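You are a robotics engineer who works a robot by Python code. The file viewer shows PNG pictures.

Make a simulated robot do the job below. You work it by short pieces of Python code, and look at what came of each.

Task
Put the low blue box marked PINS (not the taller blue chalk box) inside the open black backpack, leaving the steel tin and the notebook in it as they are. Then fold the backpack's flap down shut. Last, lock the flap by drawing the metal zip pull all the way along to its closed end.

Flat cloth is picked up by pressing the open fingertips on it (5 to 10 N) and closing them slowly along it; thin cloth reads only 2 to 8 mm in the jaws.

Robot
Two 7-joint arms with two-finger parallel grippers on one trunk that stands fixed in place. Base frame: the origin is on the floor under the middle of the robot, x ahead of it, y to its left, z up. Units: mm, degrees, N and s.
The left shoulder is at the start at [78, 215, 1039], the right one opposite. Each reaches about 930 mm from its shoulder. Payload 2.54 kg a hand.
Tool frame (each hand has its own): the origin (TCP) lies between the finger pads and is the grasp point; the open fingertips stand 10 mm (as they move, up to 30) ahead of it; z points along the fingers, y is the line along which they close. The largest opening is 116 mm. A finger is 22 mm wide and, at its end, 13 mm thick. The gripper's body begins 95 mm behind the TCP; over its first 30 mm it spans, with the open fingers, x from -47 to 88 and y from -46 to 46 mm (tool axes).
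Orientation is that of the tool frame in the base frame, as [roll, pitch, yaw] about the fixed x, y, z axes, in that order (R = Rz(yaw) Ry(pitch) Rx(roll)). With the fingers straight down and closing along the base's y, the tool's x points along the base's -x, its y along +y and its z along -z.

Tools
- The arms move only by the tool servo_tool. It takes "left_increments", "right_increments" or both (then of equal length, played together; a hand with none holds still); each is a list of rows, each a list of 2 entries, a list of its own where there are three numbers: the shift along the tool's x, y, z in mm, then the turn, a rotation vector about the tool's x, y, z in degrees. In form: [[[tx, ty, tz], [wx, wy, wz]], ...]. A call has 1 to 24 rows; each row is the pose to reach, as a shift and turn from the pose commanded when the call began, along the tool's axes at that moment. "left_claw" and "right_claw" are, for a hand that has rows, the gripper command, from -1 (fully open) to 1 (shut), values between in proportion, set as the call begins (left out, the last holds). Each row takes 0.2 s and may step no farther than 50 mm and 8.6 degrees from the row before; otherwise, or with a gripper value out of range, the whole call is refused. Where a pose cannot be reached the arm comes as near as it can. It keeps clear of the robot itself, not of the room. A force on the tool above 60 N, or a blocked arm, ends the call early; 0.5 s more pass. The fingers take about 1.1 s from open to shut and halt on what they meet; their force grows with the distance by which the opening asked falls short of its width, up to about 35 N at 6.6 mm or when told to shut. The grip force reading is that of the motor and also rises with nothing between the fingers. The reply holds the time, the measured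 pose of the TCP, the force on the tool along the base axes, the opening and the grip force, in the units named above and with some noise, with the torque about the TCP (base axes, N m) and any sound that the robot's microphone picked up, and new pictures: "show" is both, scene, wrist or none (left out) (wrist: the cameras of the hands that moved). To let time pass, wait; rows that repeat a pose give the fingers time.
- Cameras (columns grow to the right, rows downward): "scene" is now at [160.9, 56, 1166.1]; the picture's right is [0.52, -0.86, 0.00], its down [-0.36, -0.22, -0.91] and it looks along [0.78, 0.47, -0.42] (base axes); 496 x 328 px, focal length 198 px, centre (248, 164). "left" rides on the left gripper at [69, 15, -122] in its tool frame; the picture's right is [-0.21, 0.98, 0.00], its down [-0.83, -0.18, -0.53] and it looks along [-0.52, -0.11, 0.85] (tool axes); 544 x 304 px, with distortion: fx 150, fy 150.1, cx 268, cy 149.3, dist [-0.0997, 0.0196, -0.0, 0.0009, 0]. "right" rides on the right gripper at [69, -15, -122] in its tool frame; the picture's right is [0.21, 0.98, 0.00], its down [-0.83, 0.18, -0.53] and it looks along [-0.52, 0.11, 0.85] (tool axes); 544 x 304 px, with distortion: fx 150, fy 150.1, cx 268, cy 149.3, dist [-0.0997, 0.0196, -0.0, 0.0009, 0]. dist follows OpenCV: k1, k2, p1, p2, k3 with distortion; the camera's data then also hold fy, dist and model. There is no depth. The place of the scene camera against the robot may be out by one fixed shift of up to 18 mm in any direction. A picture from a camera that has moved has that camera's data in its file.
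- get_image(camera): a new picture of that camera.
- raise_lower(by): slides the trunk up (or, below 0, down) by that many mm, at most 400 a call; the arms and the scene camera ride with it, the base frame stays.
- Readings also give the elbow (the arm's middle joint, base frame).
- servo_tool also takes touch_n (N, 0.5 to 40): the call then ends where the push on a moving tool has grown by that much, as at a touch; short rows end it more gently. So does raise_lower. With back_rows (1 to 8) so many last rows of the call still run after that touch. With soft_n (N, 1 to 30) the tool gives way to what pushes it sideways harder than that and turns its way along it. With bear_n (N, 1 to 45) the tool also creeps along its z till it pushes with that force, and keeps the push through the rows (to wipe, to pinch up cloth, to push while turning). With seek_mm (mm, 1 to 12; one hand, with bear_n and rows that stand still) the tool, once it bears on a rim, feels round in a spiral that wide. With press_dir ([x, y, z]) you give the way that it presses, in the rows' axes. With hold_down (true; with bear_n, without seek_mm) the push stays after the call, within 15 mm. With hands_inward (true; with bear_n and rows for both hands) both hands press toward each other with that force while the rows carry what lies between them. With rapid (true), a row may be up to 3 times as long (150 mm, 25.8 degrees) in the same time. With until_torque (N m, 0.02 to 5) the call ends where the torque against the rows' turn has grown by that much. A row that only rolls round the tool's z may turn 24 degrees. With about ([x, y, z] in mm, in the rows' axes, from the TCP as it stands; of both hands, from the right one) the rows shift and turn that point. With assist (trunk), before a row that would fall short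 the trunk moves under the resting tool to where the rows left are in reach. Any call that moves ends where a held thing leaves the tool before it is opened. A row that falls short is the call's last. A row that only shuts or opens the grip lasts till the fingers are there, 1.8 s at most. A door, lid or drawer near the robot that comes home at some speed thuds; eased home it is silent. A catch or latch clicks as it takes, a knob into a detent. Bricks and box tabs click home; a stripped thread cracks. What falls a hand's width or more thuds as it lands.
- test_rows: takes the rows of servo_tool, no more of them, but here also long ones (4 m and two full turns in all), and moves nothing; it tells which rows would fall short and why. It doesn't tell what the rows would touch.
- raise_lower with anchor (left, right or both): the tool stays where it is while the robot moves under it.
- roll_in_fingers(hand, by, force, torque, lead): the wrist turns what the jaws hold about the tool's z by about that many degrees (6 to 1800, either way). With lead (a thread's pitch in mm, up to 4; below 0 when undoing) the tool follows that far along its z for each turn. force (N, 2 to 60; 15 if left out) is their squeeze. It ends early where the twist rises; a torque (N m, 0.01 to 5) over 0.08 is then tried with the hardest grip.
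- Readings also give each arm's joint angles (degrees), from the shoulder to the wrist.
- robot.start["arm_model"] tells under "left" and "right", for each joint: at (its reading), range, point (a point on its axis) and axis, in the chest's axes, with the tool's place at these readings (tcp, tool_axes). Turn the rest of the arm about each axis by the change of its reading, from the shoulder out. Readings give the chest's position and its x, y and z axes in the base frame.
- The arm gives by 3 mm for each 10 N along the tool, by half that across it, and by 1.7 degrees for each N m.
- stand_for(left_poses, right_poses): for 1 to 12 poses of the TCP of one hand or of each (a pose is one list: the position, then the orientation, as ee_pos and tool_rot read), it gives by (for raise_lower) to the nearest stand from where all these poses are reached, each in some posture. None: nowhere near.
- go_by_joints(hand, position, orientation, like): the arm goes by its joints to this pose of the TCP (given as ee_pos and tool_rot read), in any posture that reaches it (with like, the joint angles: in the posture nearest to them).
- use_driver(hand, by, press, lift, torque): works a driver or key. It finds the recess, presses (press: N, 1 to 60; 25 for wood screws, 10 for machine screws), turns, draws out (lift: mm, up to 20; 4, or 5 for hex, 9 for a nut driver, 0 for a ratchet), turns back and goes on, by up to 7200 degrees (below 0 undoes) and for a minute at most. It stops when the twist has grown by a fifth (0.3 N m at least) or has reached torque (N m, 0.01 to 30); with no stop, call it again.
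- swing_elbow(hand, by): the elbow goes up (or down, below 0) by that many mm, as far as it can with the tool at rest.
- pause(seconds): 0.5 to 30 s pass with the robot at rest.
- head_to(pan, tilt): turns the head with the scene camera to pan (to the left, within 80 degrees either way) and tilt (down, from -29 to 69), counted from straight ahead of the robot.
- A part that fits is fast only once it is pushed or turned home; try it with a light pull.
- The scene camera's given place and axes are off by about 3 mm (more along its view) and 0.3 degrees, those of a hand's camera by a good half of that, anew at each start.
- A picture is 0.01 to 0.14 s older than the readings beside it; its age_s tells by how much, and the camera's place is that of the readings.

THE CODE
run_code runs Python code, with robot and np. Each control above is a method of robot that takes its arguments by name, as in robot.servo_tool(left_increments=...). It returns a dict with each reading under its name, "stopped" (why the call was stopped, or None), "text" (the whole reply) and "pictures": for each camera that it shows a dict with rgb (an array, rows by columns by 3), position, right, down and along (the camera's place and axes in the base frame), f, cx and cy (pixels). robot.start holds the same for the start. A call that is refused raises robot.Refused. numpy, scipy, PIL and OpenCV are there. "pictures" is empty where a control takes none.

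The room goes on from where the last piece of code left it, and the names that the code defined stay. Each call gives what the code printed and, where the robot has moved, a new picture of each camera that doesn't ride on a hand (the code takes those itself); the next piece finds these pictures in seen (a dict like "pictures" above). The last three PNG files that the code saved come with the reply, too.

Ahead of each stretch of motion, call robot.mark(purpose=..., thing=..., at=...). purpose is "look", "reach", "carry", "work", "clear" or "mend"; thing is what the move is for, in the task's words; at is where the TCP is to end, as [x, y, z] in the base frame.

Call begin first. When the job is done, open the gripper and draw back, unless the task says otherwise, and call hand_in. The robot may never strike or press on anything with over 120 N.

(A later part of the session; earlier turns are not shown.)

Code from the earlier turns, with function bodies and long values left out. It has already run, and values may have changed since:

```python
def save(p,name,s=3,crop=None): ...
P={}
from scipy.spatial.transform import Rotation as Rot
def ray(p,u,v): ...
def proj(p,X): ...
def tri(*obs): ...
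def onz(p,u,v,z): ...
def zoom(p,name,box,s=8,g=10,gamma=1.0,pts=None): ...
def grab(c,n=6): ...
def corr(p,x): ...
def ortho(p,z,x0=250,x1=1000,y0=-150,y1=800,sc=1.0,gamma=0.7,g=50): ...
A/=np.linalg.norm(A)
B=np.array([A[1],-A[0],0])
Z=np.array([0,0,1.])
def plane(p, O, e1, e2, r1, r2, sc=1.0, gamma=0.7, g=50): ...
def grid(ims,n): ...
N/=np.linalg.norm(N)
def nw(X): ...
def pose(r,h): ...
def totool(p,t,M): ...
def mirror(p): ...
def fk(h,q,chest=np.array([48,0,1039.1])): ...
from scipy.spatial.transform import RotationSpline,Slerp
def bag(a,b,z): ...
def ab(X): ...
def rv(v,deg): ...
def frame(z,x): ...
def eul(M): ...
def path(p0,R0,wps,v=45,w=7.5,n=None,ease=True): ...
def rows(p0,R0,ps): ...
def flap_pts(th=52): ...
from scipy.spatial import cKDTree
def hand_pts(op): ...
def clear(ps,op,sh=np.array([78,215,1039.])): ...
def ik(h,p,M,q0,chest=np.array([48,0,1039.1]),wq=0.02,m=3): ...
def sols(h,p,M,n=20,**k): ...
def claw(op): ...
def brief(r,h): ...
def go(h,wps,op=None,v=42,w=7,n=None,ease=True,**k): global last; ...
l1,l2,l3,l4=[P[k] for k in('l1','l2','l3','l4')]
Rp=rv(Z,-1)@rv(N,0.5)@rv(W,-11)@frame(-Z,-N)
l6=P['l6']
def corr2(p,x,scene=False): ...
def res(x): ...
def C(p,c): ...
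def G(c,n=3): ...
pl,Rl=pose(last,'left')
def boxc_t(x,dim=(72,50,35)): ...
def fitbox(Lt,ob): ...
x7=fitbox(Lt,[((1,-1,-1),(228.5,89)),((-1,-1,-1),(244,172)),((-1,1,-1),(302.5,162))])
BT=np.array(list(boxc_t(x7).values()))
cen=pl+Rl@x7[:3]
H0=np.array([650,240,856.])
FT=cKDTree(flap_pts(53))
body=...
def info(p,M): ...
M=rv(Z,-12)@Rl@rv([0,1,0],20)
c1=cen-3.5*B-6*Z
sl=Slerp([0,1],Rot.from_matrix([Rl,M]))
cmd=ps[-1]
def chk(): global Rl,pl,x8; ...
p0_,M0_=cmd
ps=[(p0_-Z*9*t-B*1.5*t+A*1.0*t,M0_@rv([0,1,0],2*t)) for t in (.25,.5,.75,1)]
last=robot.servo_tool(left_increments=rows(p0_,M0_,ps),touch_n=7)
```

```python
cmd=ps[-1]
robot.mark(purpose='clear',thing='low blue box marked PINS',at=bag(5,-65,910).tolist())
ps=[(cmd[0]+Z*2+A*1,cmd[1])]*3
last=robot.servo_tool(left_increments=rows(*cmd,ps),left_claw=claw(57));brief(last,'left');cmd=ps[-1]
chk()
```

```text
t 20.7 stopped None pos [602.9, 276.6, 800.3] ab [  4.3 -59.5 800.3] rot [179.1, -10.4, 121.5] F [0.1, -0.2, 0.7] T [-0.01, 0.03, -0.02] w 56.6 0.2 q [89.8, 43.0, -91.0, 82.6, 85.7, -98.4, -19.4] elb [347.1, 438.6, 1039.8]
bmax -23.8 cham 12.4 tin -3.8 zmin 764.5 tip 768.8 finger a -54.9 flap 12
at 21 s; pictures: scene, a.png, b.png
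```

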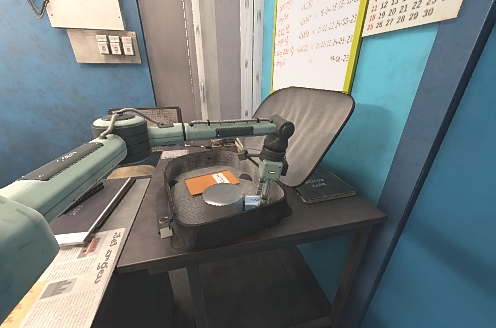

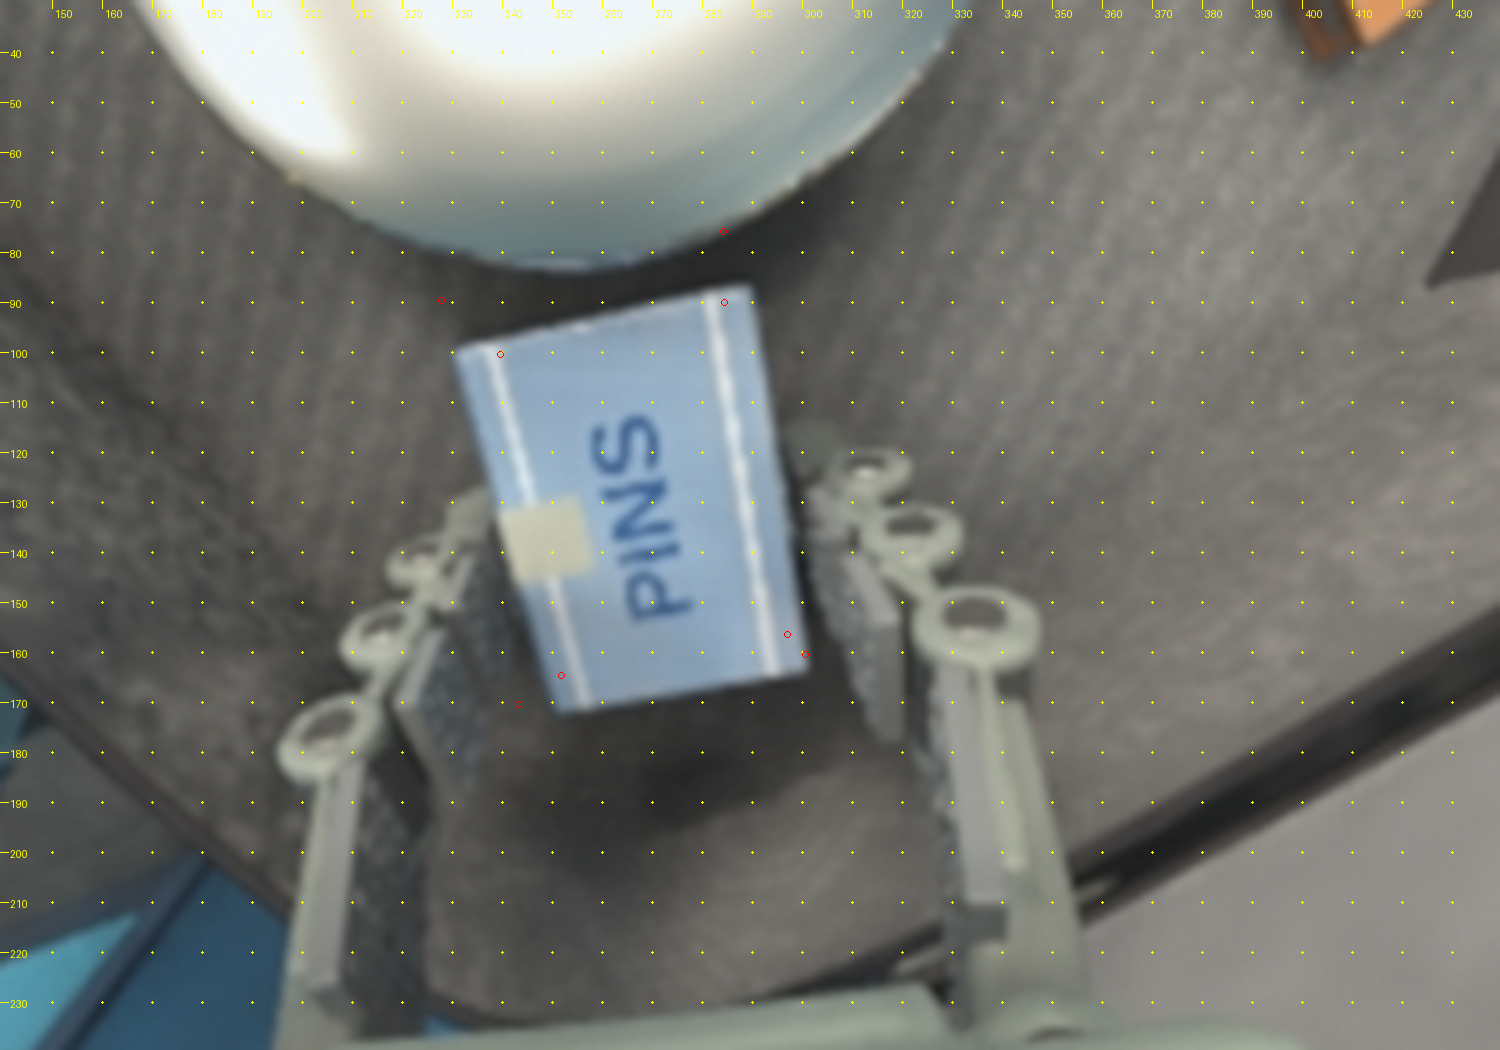

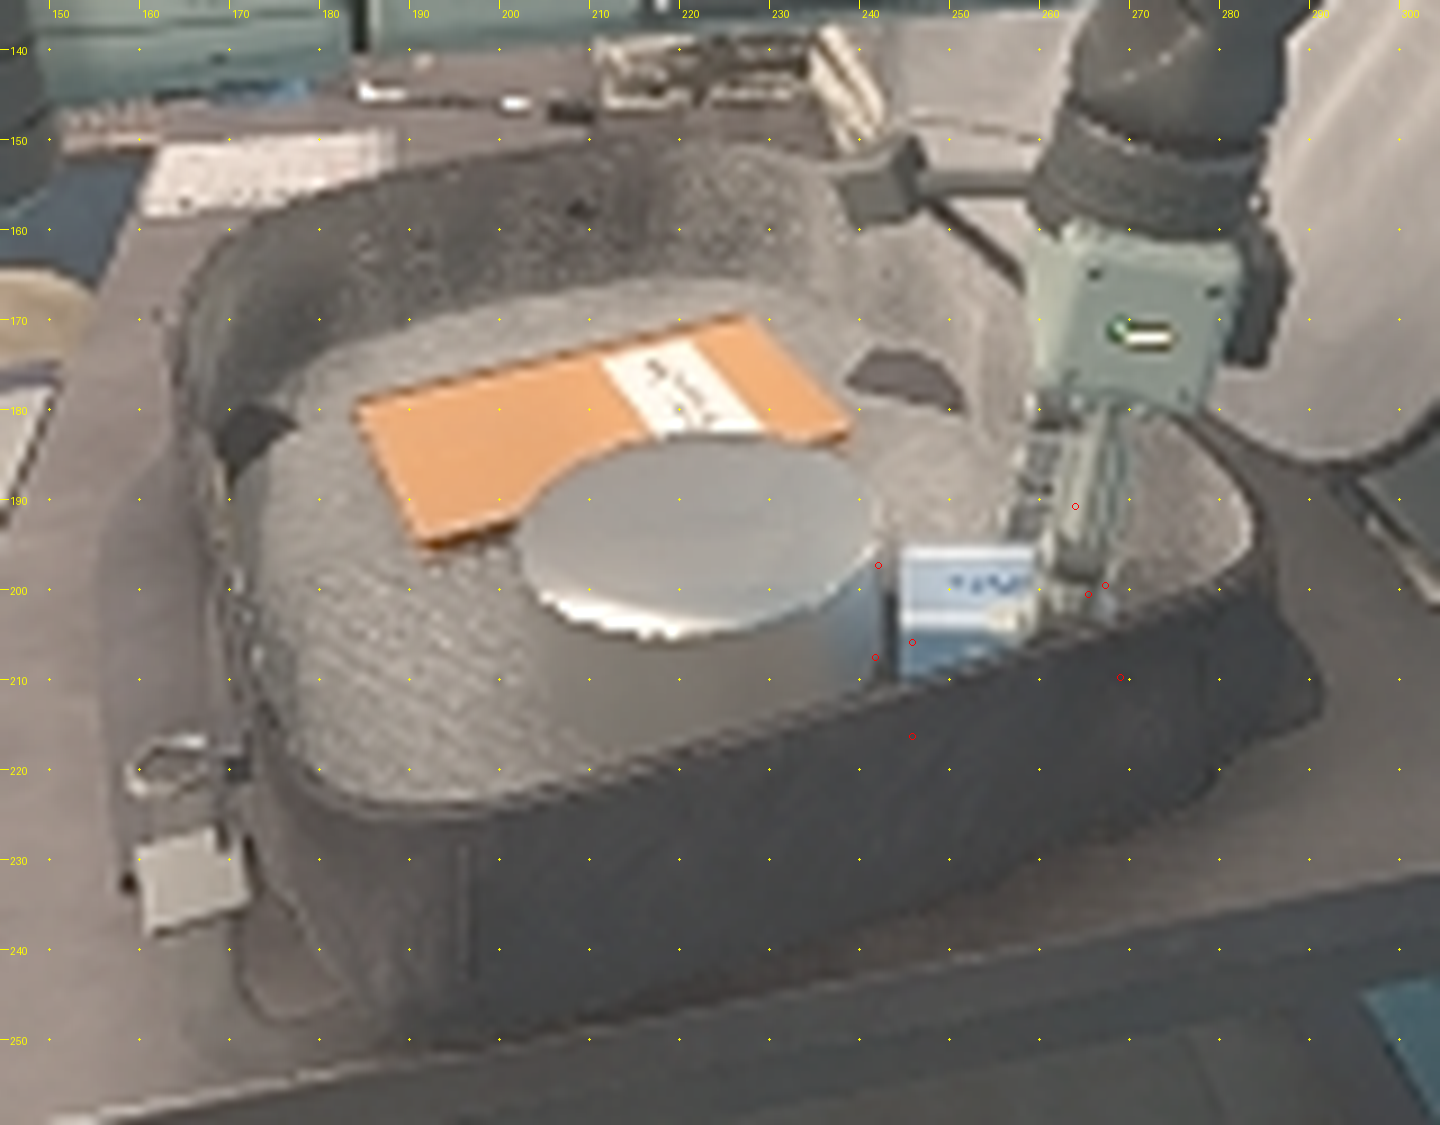

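```python
Rw=frame(-Z*np.cos(.2)+(B*.5+A*.86)*np.sin(.2),-B)
pw=bag(90,-395,1010)
wps=[(bag(7,-60,850),cmd[1]@rv([0,1,0],-4)),(bag(12,-75,915),cmd[1]@rv([0,1,0],-9)),(bag(40,-200,975),Slerp([0,1],Rot.from_matrix([cmd[1],Rw]))(.6).as_matrix()),(pw,Rw)]
ps=path(*cmd,wps,v=38)
t=robot.test_rows(left_increments=rows(*cmd,ps))['text'];print(t)
if 'every row' in t:
    robot.mark(purpose='clear',thing='low blue box marked PINS',at=pw.tolist())
    last=robot.servo_tool(left_increments=rows(*cmd,ps));brief(last,'left');cmdL=ps[-1]
    P['l9']=G('left',4);P['s9']=G('scene',4);P['r9']=G('right',4)
    save(P['l9'],'a.png');save(P['s9'],'b.png')
```

```text
every row is in reach
t 23.8 stopped None pos [406.8, 494.8, 1005.4] ab [  77.  -343.7 1005.4] rot [170.7, 3.9, 142.8] F [0.5, 0.1, -0.3] T [-0.01, 0.0, 0.0] w 56.6 0.0 q [109.2, 89.1, -75.1, 108.0, 93.3, -115.6, -18.8] elb [98.9, 564.8, 1052.1]
at 24 s; pictures: scene, a.png, b.png
```

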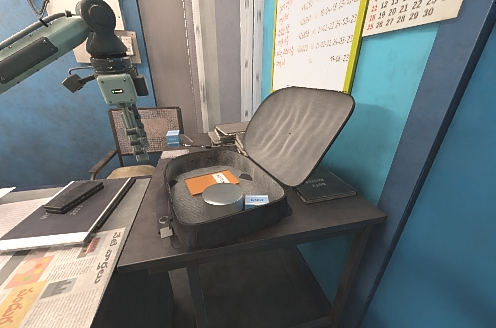

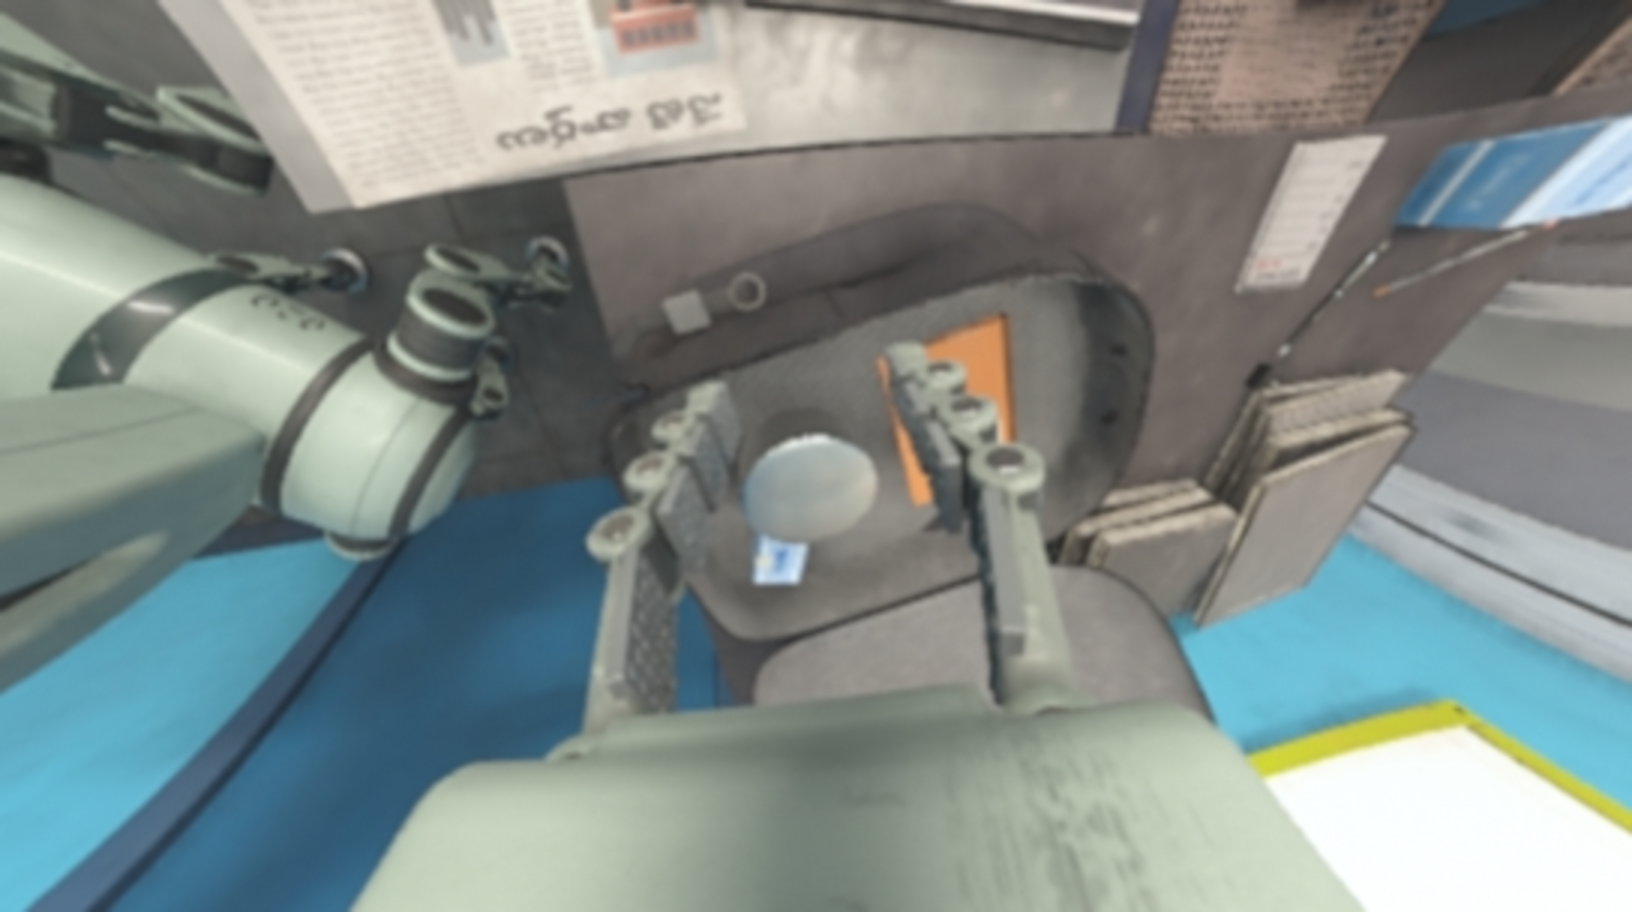

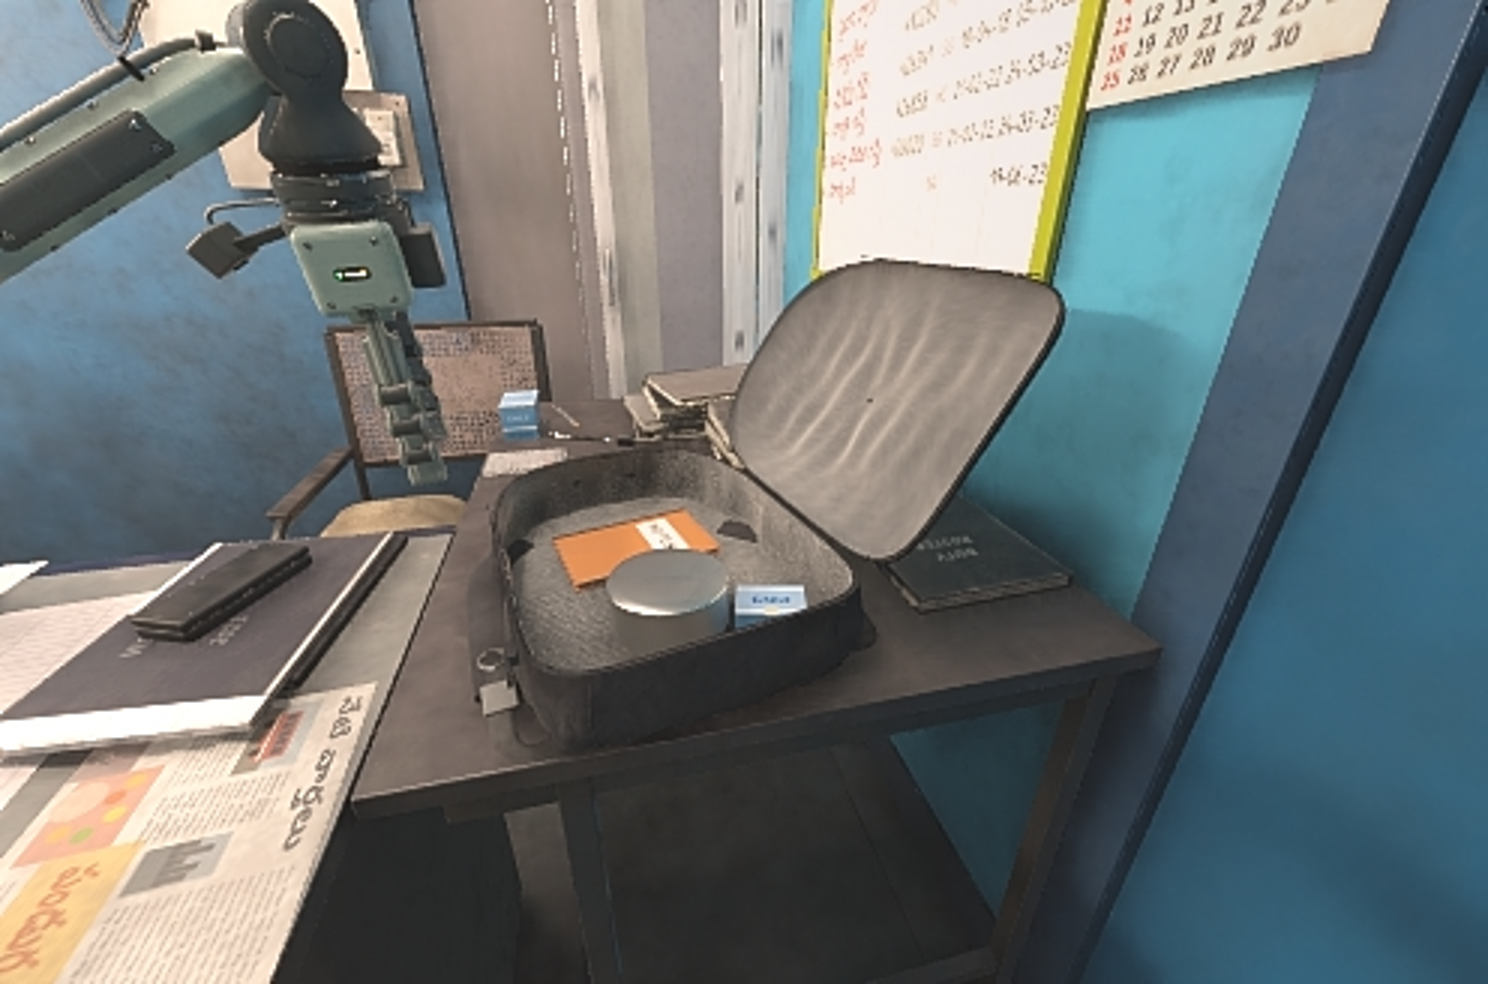

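```python
print(last['text'])
l9,s9,r9=P['l9'],P['s9'],P['r9']
zoom(l9,'a.png',(190,60,400,180),8,gamma=0.6)
zoom(s9,'b.png',(275,75,360,110),16,g=5,gamma=0.8)
print(ab(tri((l9,210,130),(s9,171,220))[0]),tri((l9,210,130),(s9,171,220)))
ims=[]
for th in (53,56):
    e2=B*np.cos(np.radians(th))+Z*np.sin(np.radians(th))
    ims+=[plane(p,H0,-A,e2,(-400,120),(-40,380),g=20) for p in (s9,l9,r9)]
ims+=[plane(p,H0,-A,B,(-400,120),(-380,40),g=20) for p in (s9,l9,r9)]
grid(ims,3).save('c.png')
```

```text
t: 23.8
left_ee_pos: [406.8, 494.8, 1005.4]
left_tool_rot: [170.7, 3.9, 142.8]
left_force: [0.5, 0.1, -0.3]
left_ft_torque: [-0.01, 0.0, 0.0]
left_grip_width: 56.6
left_grip_force: 0.0
left_joint angles: [109.2, 89.1, -75.1, 108.0, 93.3, -115.6, -18.8]
left_elbow: [98.9, 564.8, 1052.1]
left hand out of reach, approached as far as the arm can: row 13 (row 13: joint 6 at its end (1 is at the shoulder); short by 18.0 mm and 1.0 degrees)
right_ee_pos: [329.5, 53.2, 1249.1]
right_tool_rot: [-180.0, 0.1, -179.9]
right_force: [-0.3, -0.9, -0.8]
right_ft_torque: [0.02, 0.0, -0.02]
right_grip_width: 116.2
right_grip_force: 0.0
right_joint angles: [144.5, 7.9, -80.9, 73.3, -37.8, 115.2, -97.4]
right_elbow: [276.3, -241.5, 1324.5]
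left joints allow a turn about the tool's z of: [150.0, -190.0]
trunk travel left (down, up): [-276.0, 13.0]
chest position: [47.6, 0.3, 1038.2]
chest axes: [[1.0, 0.0001, -0.0001], [-0.0001, 1.0, 0.0], [0.0001, 0.0, 1.0]]
head pan, tilt: [31.0, 24.9]
[ -27.3 -307.7  843.5] (array([378.9, 388. , 843.5]), [0.2, 0.2])
at 24 s; pictures: a.png, b.png, c.png
```

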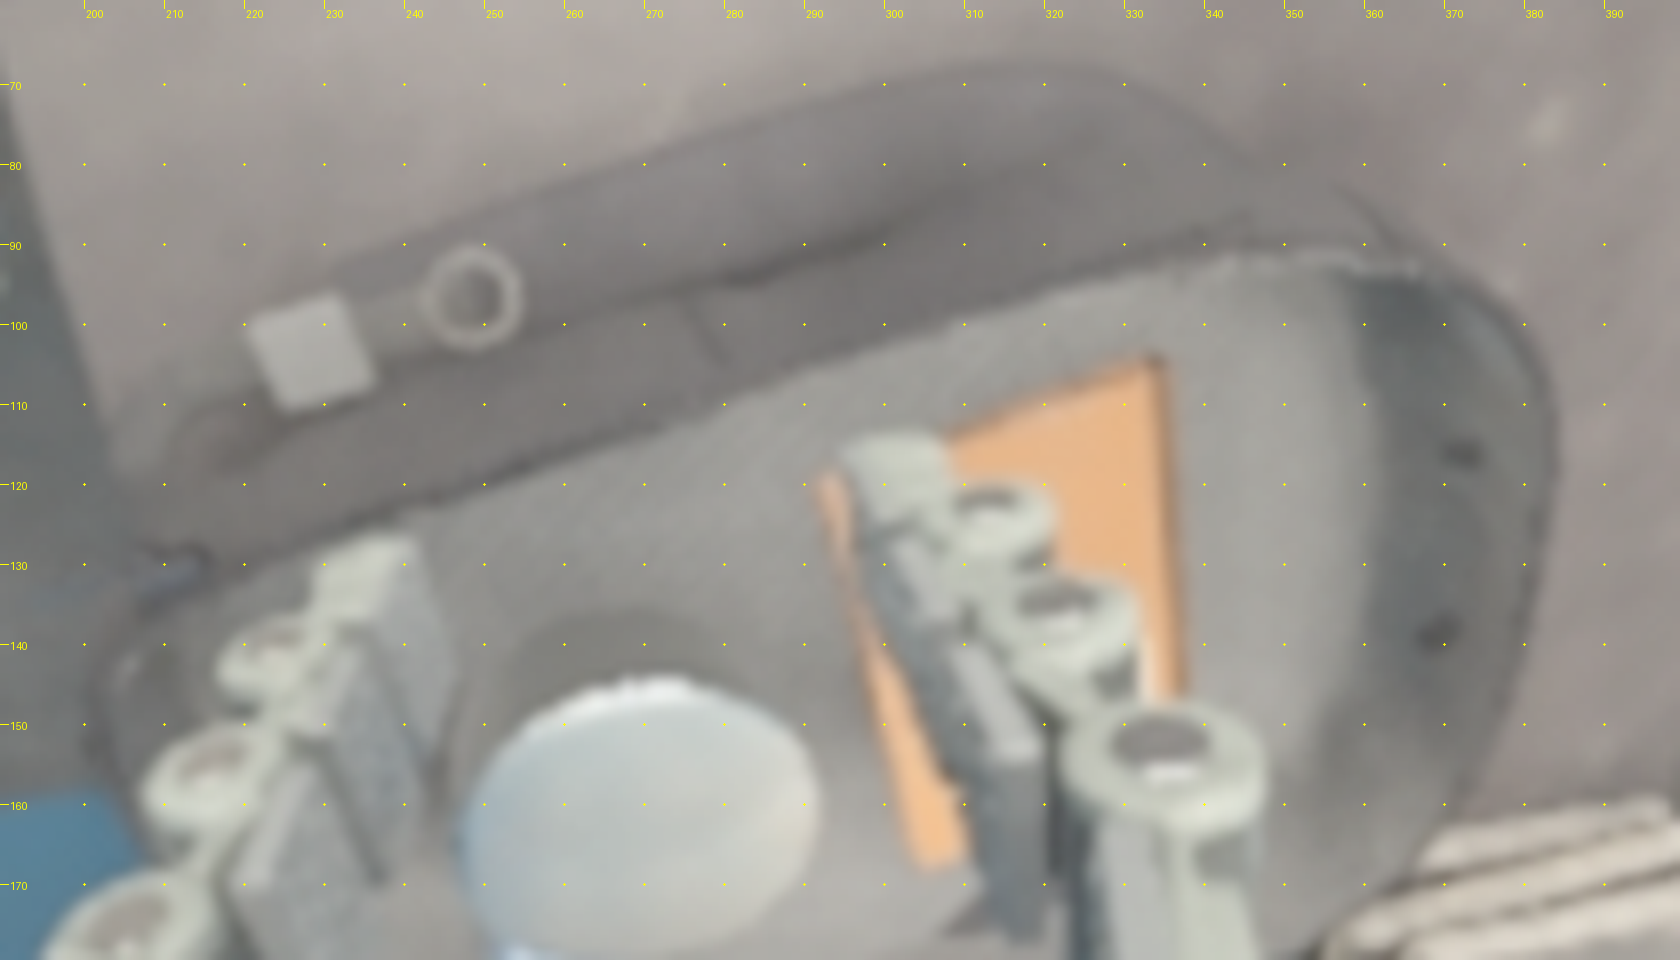

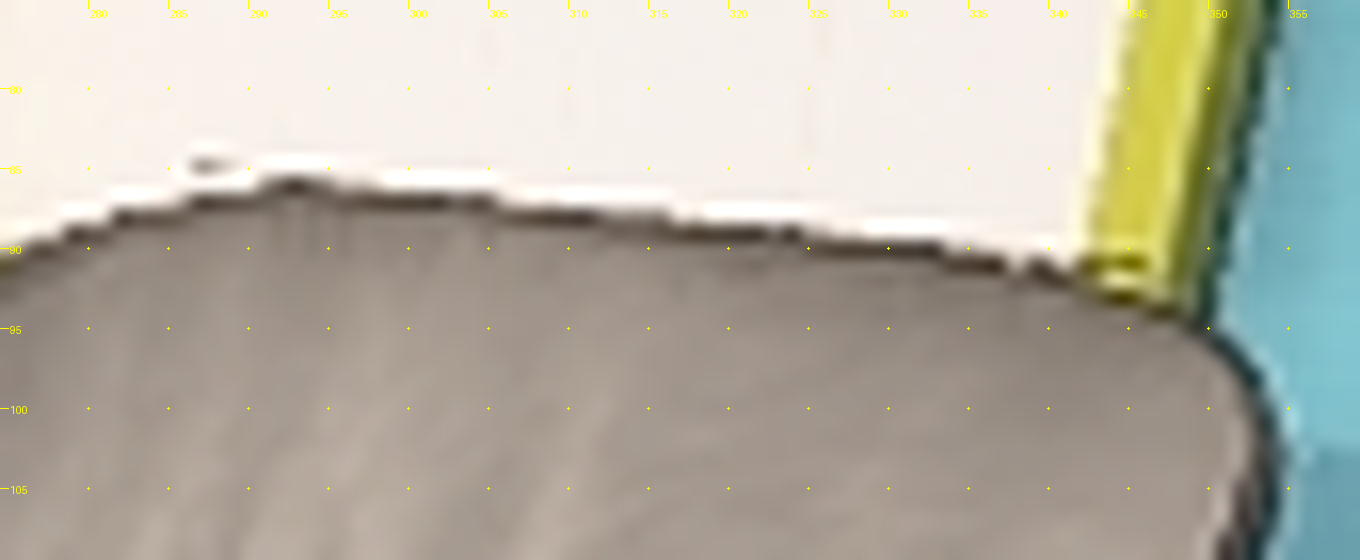

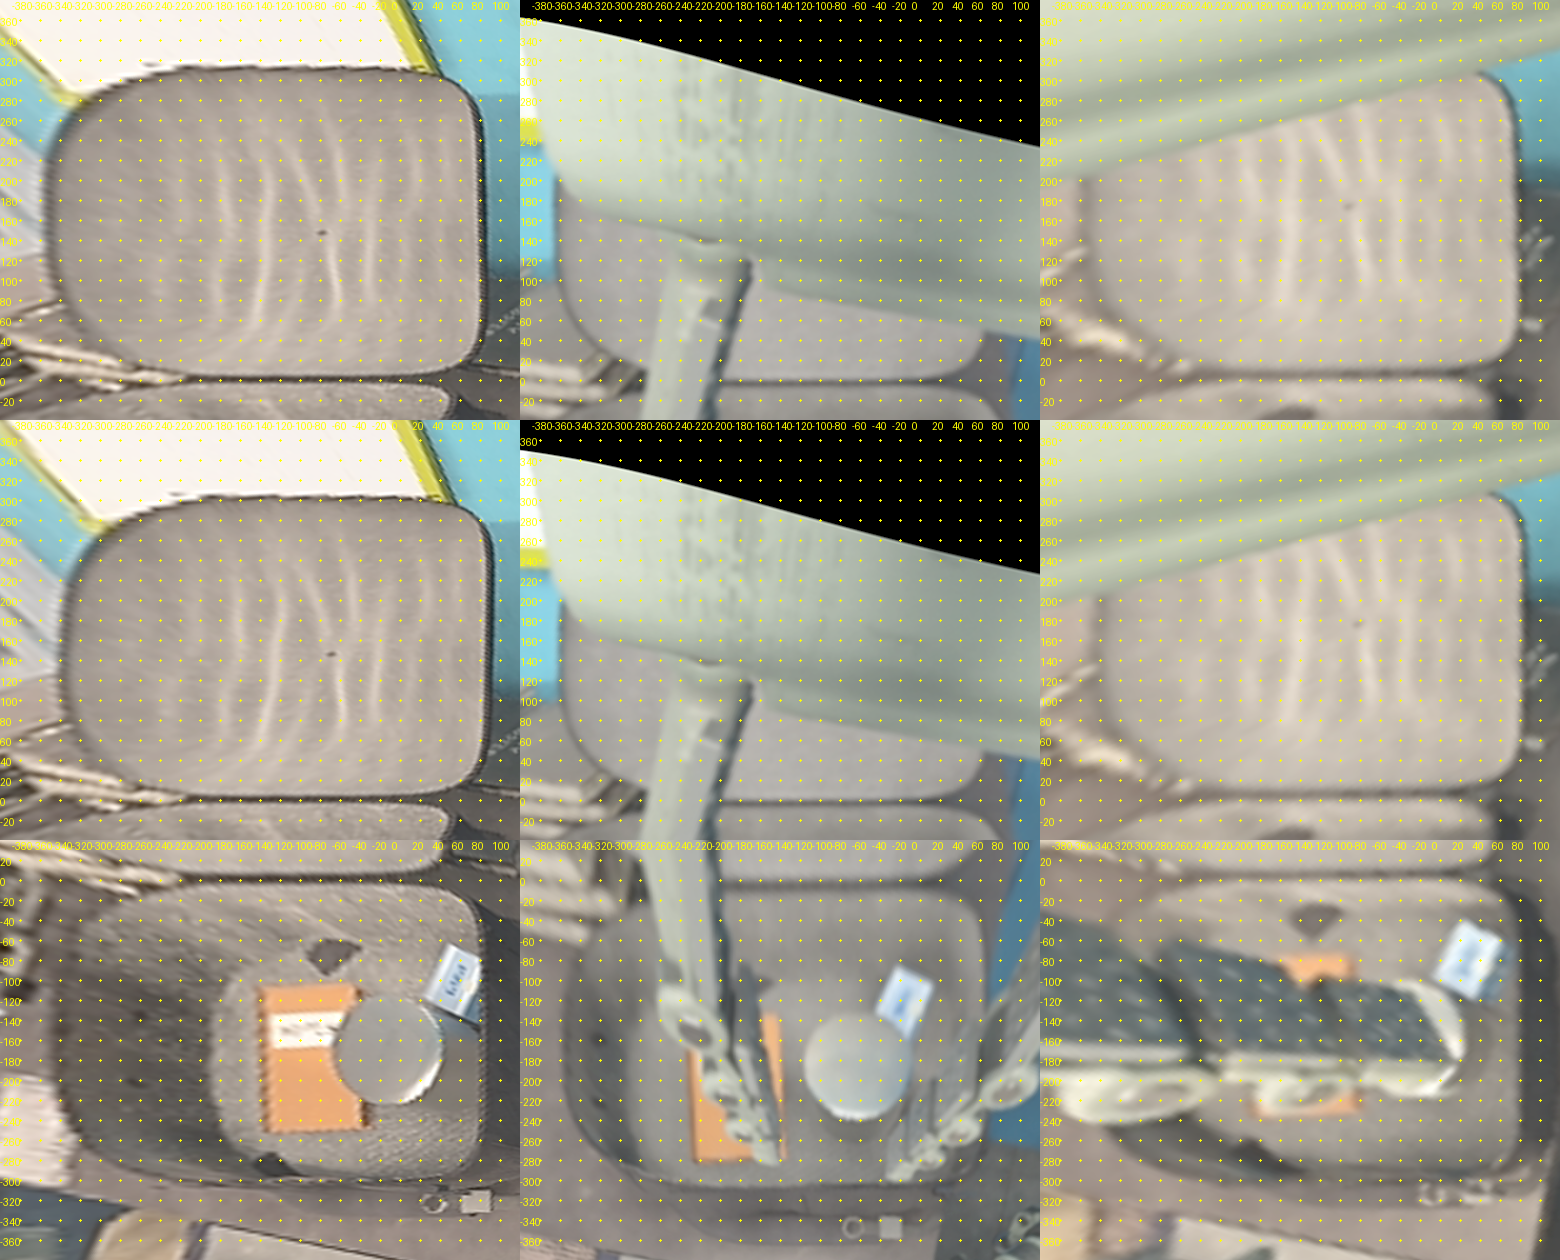

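```python
H0=bag(0,2,856);A=rv(Z,1.2)@A;B=np.array([A[1],-A[0],0]);FT=cKDTree(flap_pts(53))
def er(th): return B*np.cos(np.radians(th))+Z*np.sin(np.radians(th))
def en(th): return B*np.sin(np.radians(th))-Z*np.cos(np.radians(th))  # outer normal
def fpose(th,a=-78,r=215,off=18,sx=1): return H0+a*A+r*er(th)+off*en(th),frame(A,sx*er(th))
qr=np.array(last['right_joint angles']);pr,Rr=pose(last,'right')
for sx in (1,-1):
    print('sx',sx)
    T=fpose(53,a=-150,sx=sx)
    ps=path(pr,Rr,[T]);arc=[fpose(t,sx=sx) for t in (53,70,90,110,130,150,170)]
    ps=ps[1::2]+arc
    print(np.degrees(Rot.from_matrix(Rr.T@T[1]).magnitude()),len(ps),robot.test_rows(right_increments=rows(pr,Rr,ps))['text'])
    q=qr
    for p,M in ps:
        q,e=ik('right',p,M,q);pts=fk('right',q)[2];print(q,round(e,1),'elb',pts[3],'n %.0f'%(pts[3]@N),'wr',pts[5])
```

```text
sx 1
165.66980395752998 19 every row is in reach
[142.2  10.  -82.7  73.8 -36.2 112.  -94.3] 0.0 elb [ 289.3 -256.3 1315.8] n 385 wr [ 359.7   37.5 1473.1]
[137.1  14.4 -85.2  75.  -33.4 105.5 -87.8] 0.0 elb [ 310.8 -282.5 1292.4] n 419 wr [ 416.2    3.  1445.5]
[132.2  19.  -87.4  76.6 -31.   98.3 -82. ] 0.0 elb [ 327.5 -309.9 1266.4] n 451 wr [ 465.2  -34.  1410.9]
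[127.3  23.7 -89.3  78.5 -28.8  90.3 -76.8] 0.0 elb [ 339.1 -337.4 1238.5] n 478 wr [ 505.6  -71.1 1370.3]
[122.6  28.4 -91.   80.8 -26.6  81.6 -72.2] 0.0 elb [ 345.8 -363.6 1209.7] n 502 wr [ 536.8 -106.2 1324.8]
[117.9  32.7 -92.5  83.4 -24.3  72.1 -67.9] 0.0 elb [ 348.3 -387.3 1181. ] n 520 wr [ 559.  -137.2 1276.1]
[113.2  36.6 -93.7  86.2 -21.8  61.8 -64.2] 0.0 elb [ 347.8 -407.5 1153.3] n 535 wr [ 572.6 -162.1 1226.1]
[108.5  39.7 -94.6  88.9 -18.9  50.8 -60.8] 0.0 elb [ 345.9 -423.3 1127. ] n 545 wr [ 578.7 -179.6 1176.5]
[103.6  41.9 -94.9  91.6 -15.5  39.3 -58. ] 0.0 elb [ 344.4 -434.  1101.9] n 551 wr [ 579.1 -188.6 1129.2]
[ 98.4  43.  -94.1  93.9 -11.6  27.2 -55.8] 0.0 elb [ 344.9 -439.2 1076.8] n 555 wr [ 575.6 -188.7 1085.9]
[ 92.3  42.8 -91.7  95.5  -7.7  14.9 -53.9] 0.0 elb [ 348.2 -438.1 1049.2] n 557 wr [ 570.5 -180.  1048.1]
[ 86.6  41.5 -88.1  96.   -5.1   4.6 -52.2] 0.0 elb [ 353.1 -431.8 1023.2] n 556 wr [ 566.6 -166.4 1021.6]
[ 86.   29.3 -87.6  84.1  -4.7   2.7 -51.8] 0.0 elb [ 392.4 -368.7 1017.8] n 538 wr [ 604.7 -102.3 1016.9]
[ 93.8  29.5 -93.1  93.4  -9.   -6.5 -57.7] 0.0 elb [ 391.8 -370.  1058.9] n 538 wr [ 559.7  -73.7 1051.9]
[ 103.4   26.9 -100.8  103.5  -11.3  -18.7  -66.9] 0.0 elb [ 391.2 -355.6 1110.1] n 528 wr [ 498.6  -34.8 1071. ]
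[ 111.2   20.6 -108.   111.6  -12.3  -32.2  -78.3] 0.0 elb [ 391.9 -320.2 1154.5] n 503 wr [ 435.7    5.3 1064.2]
[ 115.9   10.9 -114.4  116.9  -13.3  -46.3  -90.7] 0.0 elb [ 394.  -263.3 1183. ] n 464 wr [ 378.6   41.8 1032.3]
[ 117.    -1.  -121.1  118.4  -14.9  -59.7 -103.5] 0.0 elb [ 394.3 -191.7 1188.4] n 413 wr [334.   70.1 979.1]
[ 114.9  -13.3 -129.5  115.9  -17.   -70.7 -115.9] 0.0 elb [ 389.1 -119.5 1169.4] n 357 wr [307.6  87.  911.1]
sx -1
91.7291105686339 14 right hand would fall short: row 12, 13, 14 (row 12: joint 5, 7 at its end (1 is at the shoulder); short by 14.0 mm and 3.0 degrees; another posture of the arm reaches the last pose; with assist the robot looks for a place from which the rows are in reach)
[142.1  12.4 -80.9  79.6 -43.5 107.8 -99.9] 0.0 elb [ 287.9 -270.9 1314.3] n 395 wr [ 338.    30.7 1464.5]
[ 136.5   21.3  -81.1   91.5  -54.5   92.7 -103.4] 0.0 elb [ 305.3 -323.7 1282.9] n 445 wr [ 358.2  -14.3 1415. ]
[ 129.4   29.8  -82.2  102.   -66.5   76.8 -106.1] 0.0 elb [ 318.4 -371.9 1240.3] n 489 wr [ 383.6  -57.  1352.8]
[ 120.7   37.3  -84.4  109.4  -80.    59.7 -108.6] 0.0 elb [ 326.7 -411.4 1189.1] n 523 wr [ 415.9  -95.2 1279.3]
[ 110.    42.6  -86.8  111.9  -94.5   41.1 -111.4] 0.0 elb [ 332.4 -437.3 1132.6] n 545 wr [ 456.5 -126.7 1196.9]
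[  97.2   44.3  -87.5  107.8 -107.    21.1 -116. ] 0.0 elb [ 340.4 -445.  1073. ] n 556 wr [ 506.5 -149.7 1108.4]
[  93.1   41.9  -95.2   98.6 -111.7   -1.3 -119.1] 0.0 elb [ 351.6 -433.8 1052.1] n 556 wr [ 555.4 -161.5 1032.2]
[  92.3   29.1  -97.    84.1 -112.5   -6.2 -118. ] 0.0 elb [ 393.5 -367.6 1049.3] n 538 wr [ 604.7 -102.3 1016.9]
[  83.5   28.9  -79.3   93.5 -133.6   10.  -122. ] 0.0 elb [ 392.3 -366.9 1007.2] n 537 wr [ 559.8  -73.7 1051.9]
[  81.5   26.1  -74.7  103.5 -150.9   22.3 -126. ] 0.0 elb [ 398.1 -351.6  996.8] n 530 wr [ 498.7  -34.8 1071. ]
[  76.8   20.6  -72.   111.6 -161.    34.5 -140.6] 0.0 elb [ 404.9 -320.1  968.5] n 512 wr [ 435.7    5.3 1064.2]
[  67.5   13.4  -67.6  116.1 -161.    43.9 -169. ] 15.5 elb [ 399.5 -277.9  914.2] n 478 wr [ 389.    35.1 1048. ]
[  83.4   11.9  -84.   117.3 -161.    46.9 -169. ] 51.3 elb [ 422.5 -267.9 1001.5] n 487 wr [ 355.4   63.6 1041.9]
[  97.9    2.8  -99.3  116.3 -161.    53.7 -169. ] 83.0 elb [ 425.7 -212.2 1083.9] n 449 wr [ 316.3  103.5 1017.4]
at 24 s; pictures: scene
```

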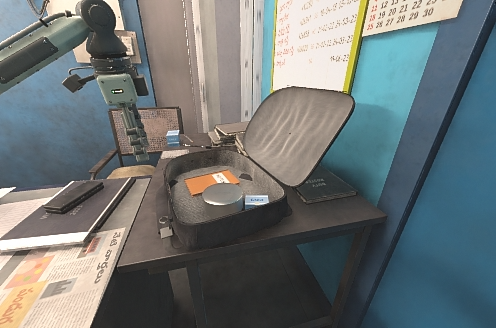

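```python
def fpose(th,a=-76,r=205,off=18,psi=20):
    z=A*np.cos(np.radians(psi))+er(th)*np.sin(np.radians(psi))
    return H0+a*A+r*er(th)+off*en(th),frame(z,er(th))
T=fpose(53,a=-145,r=185,off=22)
q1,e=ik('right',*T,np.array([118,25,-115,95,10,0,-50.]));print(q1,e)
for s_ in np.linspace(0,1,9):
    t,M,pts=fk('right',qr+(q1-qr)*s_);X=t+hand_pts(116)@M.T
    u=(T[0]-pr)/np.linalg.norm(T[0]-pr);d=t-pr
    print(t,'dev %.0f'%np.linalg.norm(d-u*(d@u)),'elb',pts[3],'n %.0f'%(pts[3]@N),'wr',pts[5],'flap %.0f'%FT.query(X)[0].min(),'hand n %.0f'%(X@N).max())
q=q1
for th in (53,70,90,110,130,150,170):
    q,e=ik('right',*fpose(th),q);pts=fk('right',q)[2];print(q,round(e,1),'elb',pts[3],'n %.0f'%(pts[3]@N),'wr',pts[5])
```

```text
[  83.8   36.4 -100.3  100.9  -61.5  -35.1    1.9] 0.035259405133122305
[ 329.2   53.3 1249.4] dev 0 elb [ 278.3 -243.5 1325.4] n 369 wr [ 329.5   53.4 1484.4] flap 423 hand n 263
[ 389.2  100.7 1211.7] dev 49 elb [ 313.3 -265.1 1294.1] n 409 wr [ 394.8   33.3 1436.7] flap 351 hand n 294
[ 450.   139.4 1180.5] dev 90 elb [ 342.6 -286.4 1257.7] n 444 wr [ 451.3   12.9 1378.6] flap 286 hand n 321
[ 510.   165.  1152.8] dev 118 elb [ 365.2 -307.6 1217.5] n 475 wr [ 496.9   -7.8 1311.5] flap 222 hand n 362
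[ 566.1  174.5 1125.5] dev 131 elb [ 380.8 -328.4 1174.6] n 501 wr [ 530.1  -28.8 1237.6] flap 150 hand n 404
[ 615.   166.8 1096.4] dev 126 elb [ 388.9 -348.8 1130.4] n 521 wr [ 549.7  -50.  1159.5] flap 74 hand n 432
[ 652.7  142.  1064.3] dev 103 elb [ 389.5 -368.8 1086.3] n 536 wr [ 555.   -71.1 1079.7] flap 6 hand n 454
[ 676.1  101.5 1028.9] dev 60 elb [ 382.8 -388.1 1043.6] n 545 wr [ 545.9  -92.2 1001. ] flap 8 hand n 504
[682.4  47.3 990.5] dev 0 elb [ 369.3 -406.8 1003.8] n 549 wr [ 523.  -112.9  926.3] flap 61 hand n 536
[ 85.3  25.7 -98.7  88.5 -59.4 -32.2   3.3] 0.0 elb [ 400.5 -349.2 1009.6] n 530 wr [567.5 -59.5 944.7]
[  90.2   25.2 -101.8   93.9  -59.7  -35.4  -10.9] 0.0 elb [ 403.  -346.4 1036.3] n 529 wr [542.4 -43.4 966.9]
[  95.5   23.2 -106.1   99.9  -59.5  -38.9  -28.7] 0.0 elb [ 406.3 -335.2 1065.3] n 524 wr [507.3 -21.1 980.6]
[ 100.1   19.4 -111.2  104.8  -58.8  -42.2  -47.2] 0.0 elb [ 410.3 -313.7 1091.1] n 511 wr [470.5   2.4 979.2]
[ 103.7   13.8 -117.   108.1  -57.6  -45.4  -65.9] 0.0 elb [ 414.4 -281.4 1111.8] n 491 wr [436.2  24.2 963. ]
[ 106.     6.9 -123.6  109.4  -55.9  -48.5  -84.4] 0.0 elb [ 417.  -240.3 1124.7] n 463 wr [408.7  41.7 933.9]
[ 106.8   -0.8 -130.8  108.3  -53.7  -51.3 -102.1] 0.0 elb [ 416.6 -195.  1127.7] n 430 wr [391.3  52.8 895.4]
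at 24 s; pictures: none, as the robot has not moved
```

```python
wq=np.array([.2,.002,.002,.002,.002,.002,.002])
for psi,a_,r_,j1 in [(20,-190,200,120),(10,-175,215,125),(0,-165,225,125)]:
  T=fpose(53,a=a_,r=r_,off=22,psi=psi)
  q1,e=ik('right',*T,np.array([j1,15,-135,95,-10,-50,-40.]),wq=wq);print(psi,q1,e)
  for s_ in np.linspace(0.25,1,7):
    t,M,pts=fk('right',qr+(q1-qr)*s_);X=t+hand_pts(116)@M.T
    u=(T[0]-pr)/np.linalg.norm(T[0]-pr);d=t-pr
    print('  ',t,'dev %.0f'%np.linalg.norm(d-u*(d@u)),'elb',pts[3],'n %.0f'%(pts[3]@N),'flap %.0f'%FT.query(X)[0].min(),'hand n %.0f'%(X@N).max())
  q=q1
  for th in (53,90,130,170):
    q,e=ik('right',*fpose(th,psi=psi),q);pts=fk('right',q)[2];print(q,round(e,1),'elb',pts[3],'n %.0f'%(pts[3]@N),'wr',pts[5])
```

```text
20 [ 117.    27.3 -144.   106.7  -55.6  -61.1   25.8] 0.02527266873632116
   [ 466.5  147.7 1166.6] dev 113 elb [ 312.8 -272.8 1293. ] n 414 flap 258 hand n 304
   [ 535.1  167.9 1133.1] dev 144 elb [ 327.4 -287.8 1274.5] n 435 flap 184 hand n 357
   [ 594.6  168.8 1102.5] dev 154 elb [ 340.  -303.1 1254.8] n 454 flap 108 hand n 401
   [ 640.   151.1 1074.1] dev 145 elb [ 350.4 -318.5 1234. ] n 473 flap 35 hand n 435
   [ 667.7  116.6 1047.7] dev 115 elb [ 358.5 -334.  1212.5] n 489 flap 4 hand n 478
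   [ 676.4   67.1 1023.6] dev 66 elb [ 364.2 -349.5 1190.5] n 504 flap 49 hand n 515
   [ 665.9    4.5 1002.5] dev 0 elb [ 367.3 -364.9 1168.4] n 518 flap 95 hand n 555
[ 111.1   12.5 -137.3   88.5  -48.   -55.6   27.5] 0.0 elb [ 404.8 -277.7 1149.4] n 481 wr [567.5 -59.5 944.7]
[ 122.5    5.3 -141.4   99.9  -47.5  -65.5   -4.4] 0.0 elb [ 381.3 -235.  1213.8] n 434 wr [507.3 -21.1 980.6]
[ 128.5   -7.8 -144.   108.1  -46.2  -72.4  -41.8] 0.0 elb [ 358.1 -155.8 1241.4] n 362 wr [436.2  24.2 963. ]
[ 120.4  -15.5 -144.   108.3  -47.1  -67.2  -87. ] 0.0 elb [ 374.4 -110.  1194.1] n 340 wr [391.3  52.8 895.4]
10 [ 121.5   28.  -144.   102.3  -64.4  -47.1   37.4] 0.028627201082252803
   [ 474.2  131.3 1174.4] dev 95 elb [ 307.6 -273.9 1297.4] n 411 flap 247 hand n 314
   [ 546.6  145.  1143.3] dev 119 elb [ 320.1 -289.5 1281.5] n 431 flap 168 hand n 370
   [ 609.   142.4 1114.3] dev 126 elb [ 330.9 -305.3 1264.5] n 450 flap 92 hand n 418
   [ 655.9  125.7 1086.7] dev 116 elb [ 339.8 -321.2 1246.6] n 467 flap 22 hand n 461
   [ 684.    97.3 1060.4] dev 91 elb [ 346.8 -337.2 1228. ] n 484 flap 12 hand n 502
   [ 692.3   59.2 1035.9] dev 52 elb [ 351.7 -353.2 1209. ] n 498 flap 51 hand n 534
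   [ 681.5   12.3 1014.5] dev 0 elb [ 354.6 -369.  1189.7] n 512 flap 83 hand n 575
[ 114.9   14.5 -138.6   87.8  -57.4  -44.4   37.3] 0.0 elb [ 394.6 -289.8 1169.8] n 483 wr [581.9 -81.2 976.3]
[ 130.1    4.8 -143.8  102.6  -44.8  -55.4    0. ] 0.0 elb [ 355.8 -232.3 1252.2] n 415 wr [ 501.7  -30.1 1020.2]
[ 137.7  -11.8 -144.   113.1  -33.   -67.7  -40.6] 0.0 elb [ 319.1 -132.1 1279.7] n 317 wr [409.1  28.9 993.3]
[ 124.2  -20.  -141.7  112.8  -29.9  -71.1  -92.8] 0.0 elb [ 355.2  -83.6 1208.8] n 308 wr [352.8  64.8 902.2]
0 [ 124.7   27.6 -144.    96.6  -81.   -36.7   56.2] 0.002452828532780017
   [ 491.   116.4 1183.4] dev 83 elb [ 304.1 -273.3 1300.6] n 408 flap 231 hand n 327
   [ 570.4  122.2 1156.9] dev 103 elb [ 315.1 -288.5 1286.6] n 427 flap 147 hand n 387
   [ 636.8  114.4 1131.9] dev 108 elb [ 324.7 -304.  1271.7] n 444 flap 73 hand n 442
   [ 684.3   97.4 1106.4] dev 101 elb [ 332.8 -319.6 1255.9] n 461 flap 23 hand n 497
   [ 709.6   74.7 1079.3] dev 80 elb [ 339.3 -335.3 1239.5] n 477 flap 32 hand n 534
   [ 711.7   48.2 1050.7] dev 46 elb [ 343.9 -351.  1222.6] n 491 flap 56 hand n 556
   [ 692.    17.5 1022.5] dev 0 elb [ 346.8 -366.6 1205.5] n 505 flap 77 hand n 592
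[ 117.7   15.5 -139.2   84.8  -73.8  -34.8   54. ] 0.0 elb [ 386.6 -296.  1184.2] n 482 wr [ 600.7  -97.4 1008.9]
[ 135.9    5.2 -144.   103.3  -45.1  -42.6    4.7] 0.0 elb [ 332.9 -234.8 1278.9] n 401 wr [ 499.7  -33.1 1061. ]
[ 148.9  -18.2 -144.   116.1  -20.5  -61.3  -35.1] 0.0 elb [ 261.6  -94.3 1312.3] n 250 wr [ 385.1   40.  1024.6]
[ 123.1  -20.  -135.4  115.2  -15.   -73.  -103.5] 0.0 elb [ 357.2  -82.1 1204.3] n 308 wr [316.9  83.4 909.3]
at 24 s; pictures: none, as the robot has not moved
```

```python
for p,u,v in [(C(l1,'left'),163,122),(C(l1,'left'),264,106.5),(C(l6,'left'),164,132.5),(r9,176,27),(r9,210,73),(l9,200,159.5)]: print(nw(onz(p,u,v,0)))
T=fpose(53,a=-150,r=180,off=20,psi=20)
w0=pr-235*Rr[:,2];w1=T[0]-235*T[1][:,2];sl=Slerp([0,1],Rot.from_matrix([Rr,T[1]]))
sp=np.minimum(1,np.minimum(np.arange(24)+1,24-np.arange(24))/2.);ss=np.cumsum(sp)/sp.sum()
psR=[]
for s_ in ss:
    M=sl(min(s_,1)).as_matrix();w=w0+(w1-w0)*s_+np.array([-10,10,10.])*4*s_*(1-s_)
    psR.append((w+235*M[:,2],M))
q=qr;prev=(pr,Rr)
for p,M in psR:
    q,e=ik('right',p,M,q);pts=fk('right',q)[2];X=p+hand_pts(90)@M.T
    print(p,'step %.0f %.1f'%(np.linalg.norm(p-prev[0]),np.degrees(Rot.from_matrix(prev[1].T@M).magnitude())),q,'elb n %.0f'%(pts[3]@N),'flap %.0f'%FT.query(X)[0].min(),'hand n %.0f'%(X@N).max());prev=(p,M)
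print(robot.test_rows(right_increments=rows(pr,Rr,psR[1::2]+[fpose(t) for t in (53,70,90,110,130,150,170)]))['text'])
```

```text
[ 630.9 -348.1    0. ]
[631.9 479.5   0. ]
[ 634.1 -344.1   -0. ]
[ 626.8 -350.2    0. ]
[626.5  49.8   0. ]
[644.  147.8   0. ]
[ 324.5   59.9 1238.1] step 14 3.8 [143.5   9.1 -81.1  76.  -36.1 111.7 -93.9] elb n 377 flap 420 hand n 257
[ 316.    74.  1217.9] step 26 7.7 [141.4  11.2 -81.5  80.7 -33.  104.6 -87.4] elb n 393 flap 416 hand n 256
[ 309.4   88.7 1200.3] step 24 7.7 [139.4  13.1 -82.   85.1 -30.9  97.2 -81.9] elb n 407 flap 412 hand n 254
[ 305.2  103.8 1185. ] step 22 7.7 [137.3  15.  -82.7  89.2 -29.4  89.7 -77.2] elb n 421 flap 406 hand n 251
[ 303.5  118.8 1171.9] step 20 7.7 [135.2  16.7 -83.4  92.9 -28.4  82.1 -73.1] elb n 434 flap 400 hand n 249
[ 304.5  133.4 1160.9] step 18 7.7 [133.   18.4 -84.3  96.4 -27.8  74.4 -69.4] elb n 446 flap 387 hand n 246
[ 308.2  147.1 1151.7] step 17 7.7 [130.9  20.  -85.4  99.5 -27.5  66.8 -66.2] elb n 457 flap 372 hand n 243
[ 314.7  159.7 1144.1] step 16 7.7 [128.7  21.5 -86.5 102.4 -27.4  59.1 -63.4] elb n 468 flap 357 hand n 241
[ 324.1  170.7 1137.8] step 16 7.7 [126.5  23.  -87.8 105.  -27.3  51.6 -61. ] elb n 478 flap 341 hand n 248
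[ 336.3  179.9 1132.5] step 16 7.7 [124.2  24.4 -89.2 107.3 -27.3  44.2 -58.9] elb n 487 flap 323 hand n 257
[ 351.2  187.  1127.8] step 17 7.7 [121.8  25.8 -90.5 109.2 -27.2  36.9 -57.3] elb n 497 flap 305 hand n 267
[ 368.7  191.7 1123.5] step 19 7.7 [119.1  27.1 -91.7 110.8 -26.9  29.9 -56.1] elb n 506 flap 287 hand n 278
[ 388.7  193.8 1119. ] step 21 7.7 [116.1  28.4 -92.6 112.1 -26.5  23.2 -55.3] elb n 514 flap 267 hand n 290
[ 410.9  193.1 1114.2] step 23 7.7 [112.5  29.6 -93.  113.1 -26.   17.  -55. ] elb n 523 flap 247 hand n 302
[ 435.1  189.6 1108.5] step 25 7.7 [108.2  30.9 -92.7 113.6 -25.5  11.3 -55. ] elb n 531 flap 222 hand n 315
[ 461.   183.1 1101.8] step 28 7.7 [103.   32.2 -91.5 113.8 -25.2   6.2 -55.3] elb n 539 flap 194 hand n 329
[ 488.3  173.6 1093.6] step 30 7.7 [ 97.   33.4 -89.3 113.6 -25.2   1.9 -55.7] elb n 544 flap 164 hand n 348
[ 516.6  161.1 1083.7] step 33 7.7 [ 90.3  34.4 -86.  113.  -25.8  -1.8 -55.8] elb n 548 flap 132 hand n 377
[ 545.7  145.8 1071.8] step 35 7.7 [ 82.9  35.  -81.7 111.9 -26.9  -4.7 -55.6] elb n 547 flap 97 hand n 406
[ 575.1  127.7 1057.6] step 37 7.7 [ 75.1  35.2 -76.6 110.5 -28.5  -7.  -55. ] elb n 543 flap 62 hand n 436
[ 604.6  107.  1041. ] step 40 7.7 [ 67.2  34.8 -71.  108.7 -30.6  -8.7 -54.1] elb n 534 flap 37 hand n 464
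[ 633.7   84.  1021.7] step 42 7.7 [ 59.5  33.7 -64.9 106.4 -32.9  -9.8 -52.7] elb n 521 flap 30 hand n 492
[662.1  58.9 999.8] step 44 7.7 [ 52.2  31.9 -58.6 103.7 -35.4 -10.4 -51.2] elb n 504 flap 52 hand n 519
[675.9  45.6 987.7] step 23 3.8 [ 48.7  30.7 -55.4 102.2 -36.7 -10.5 -50.4] elb n 494 flap 56 hand n 532
every row is in reach
at 24 s; pictures: scene
```

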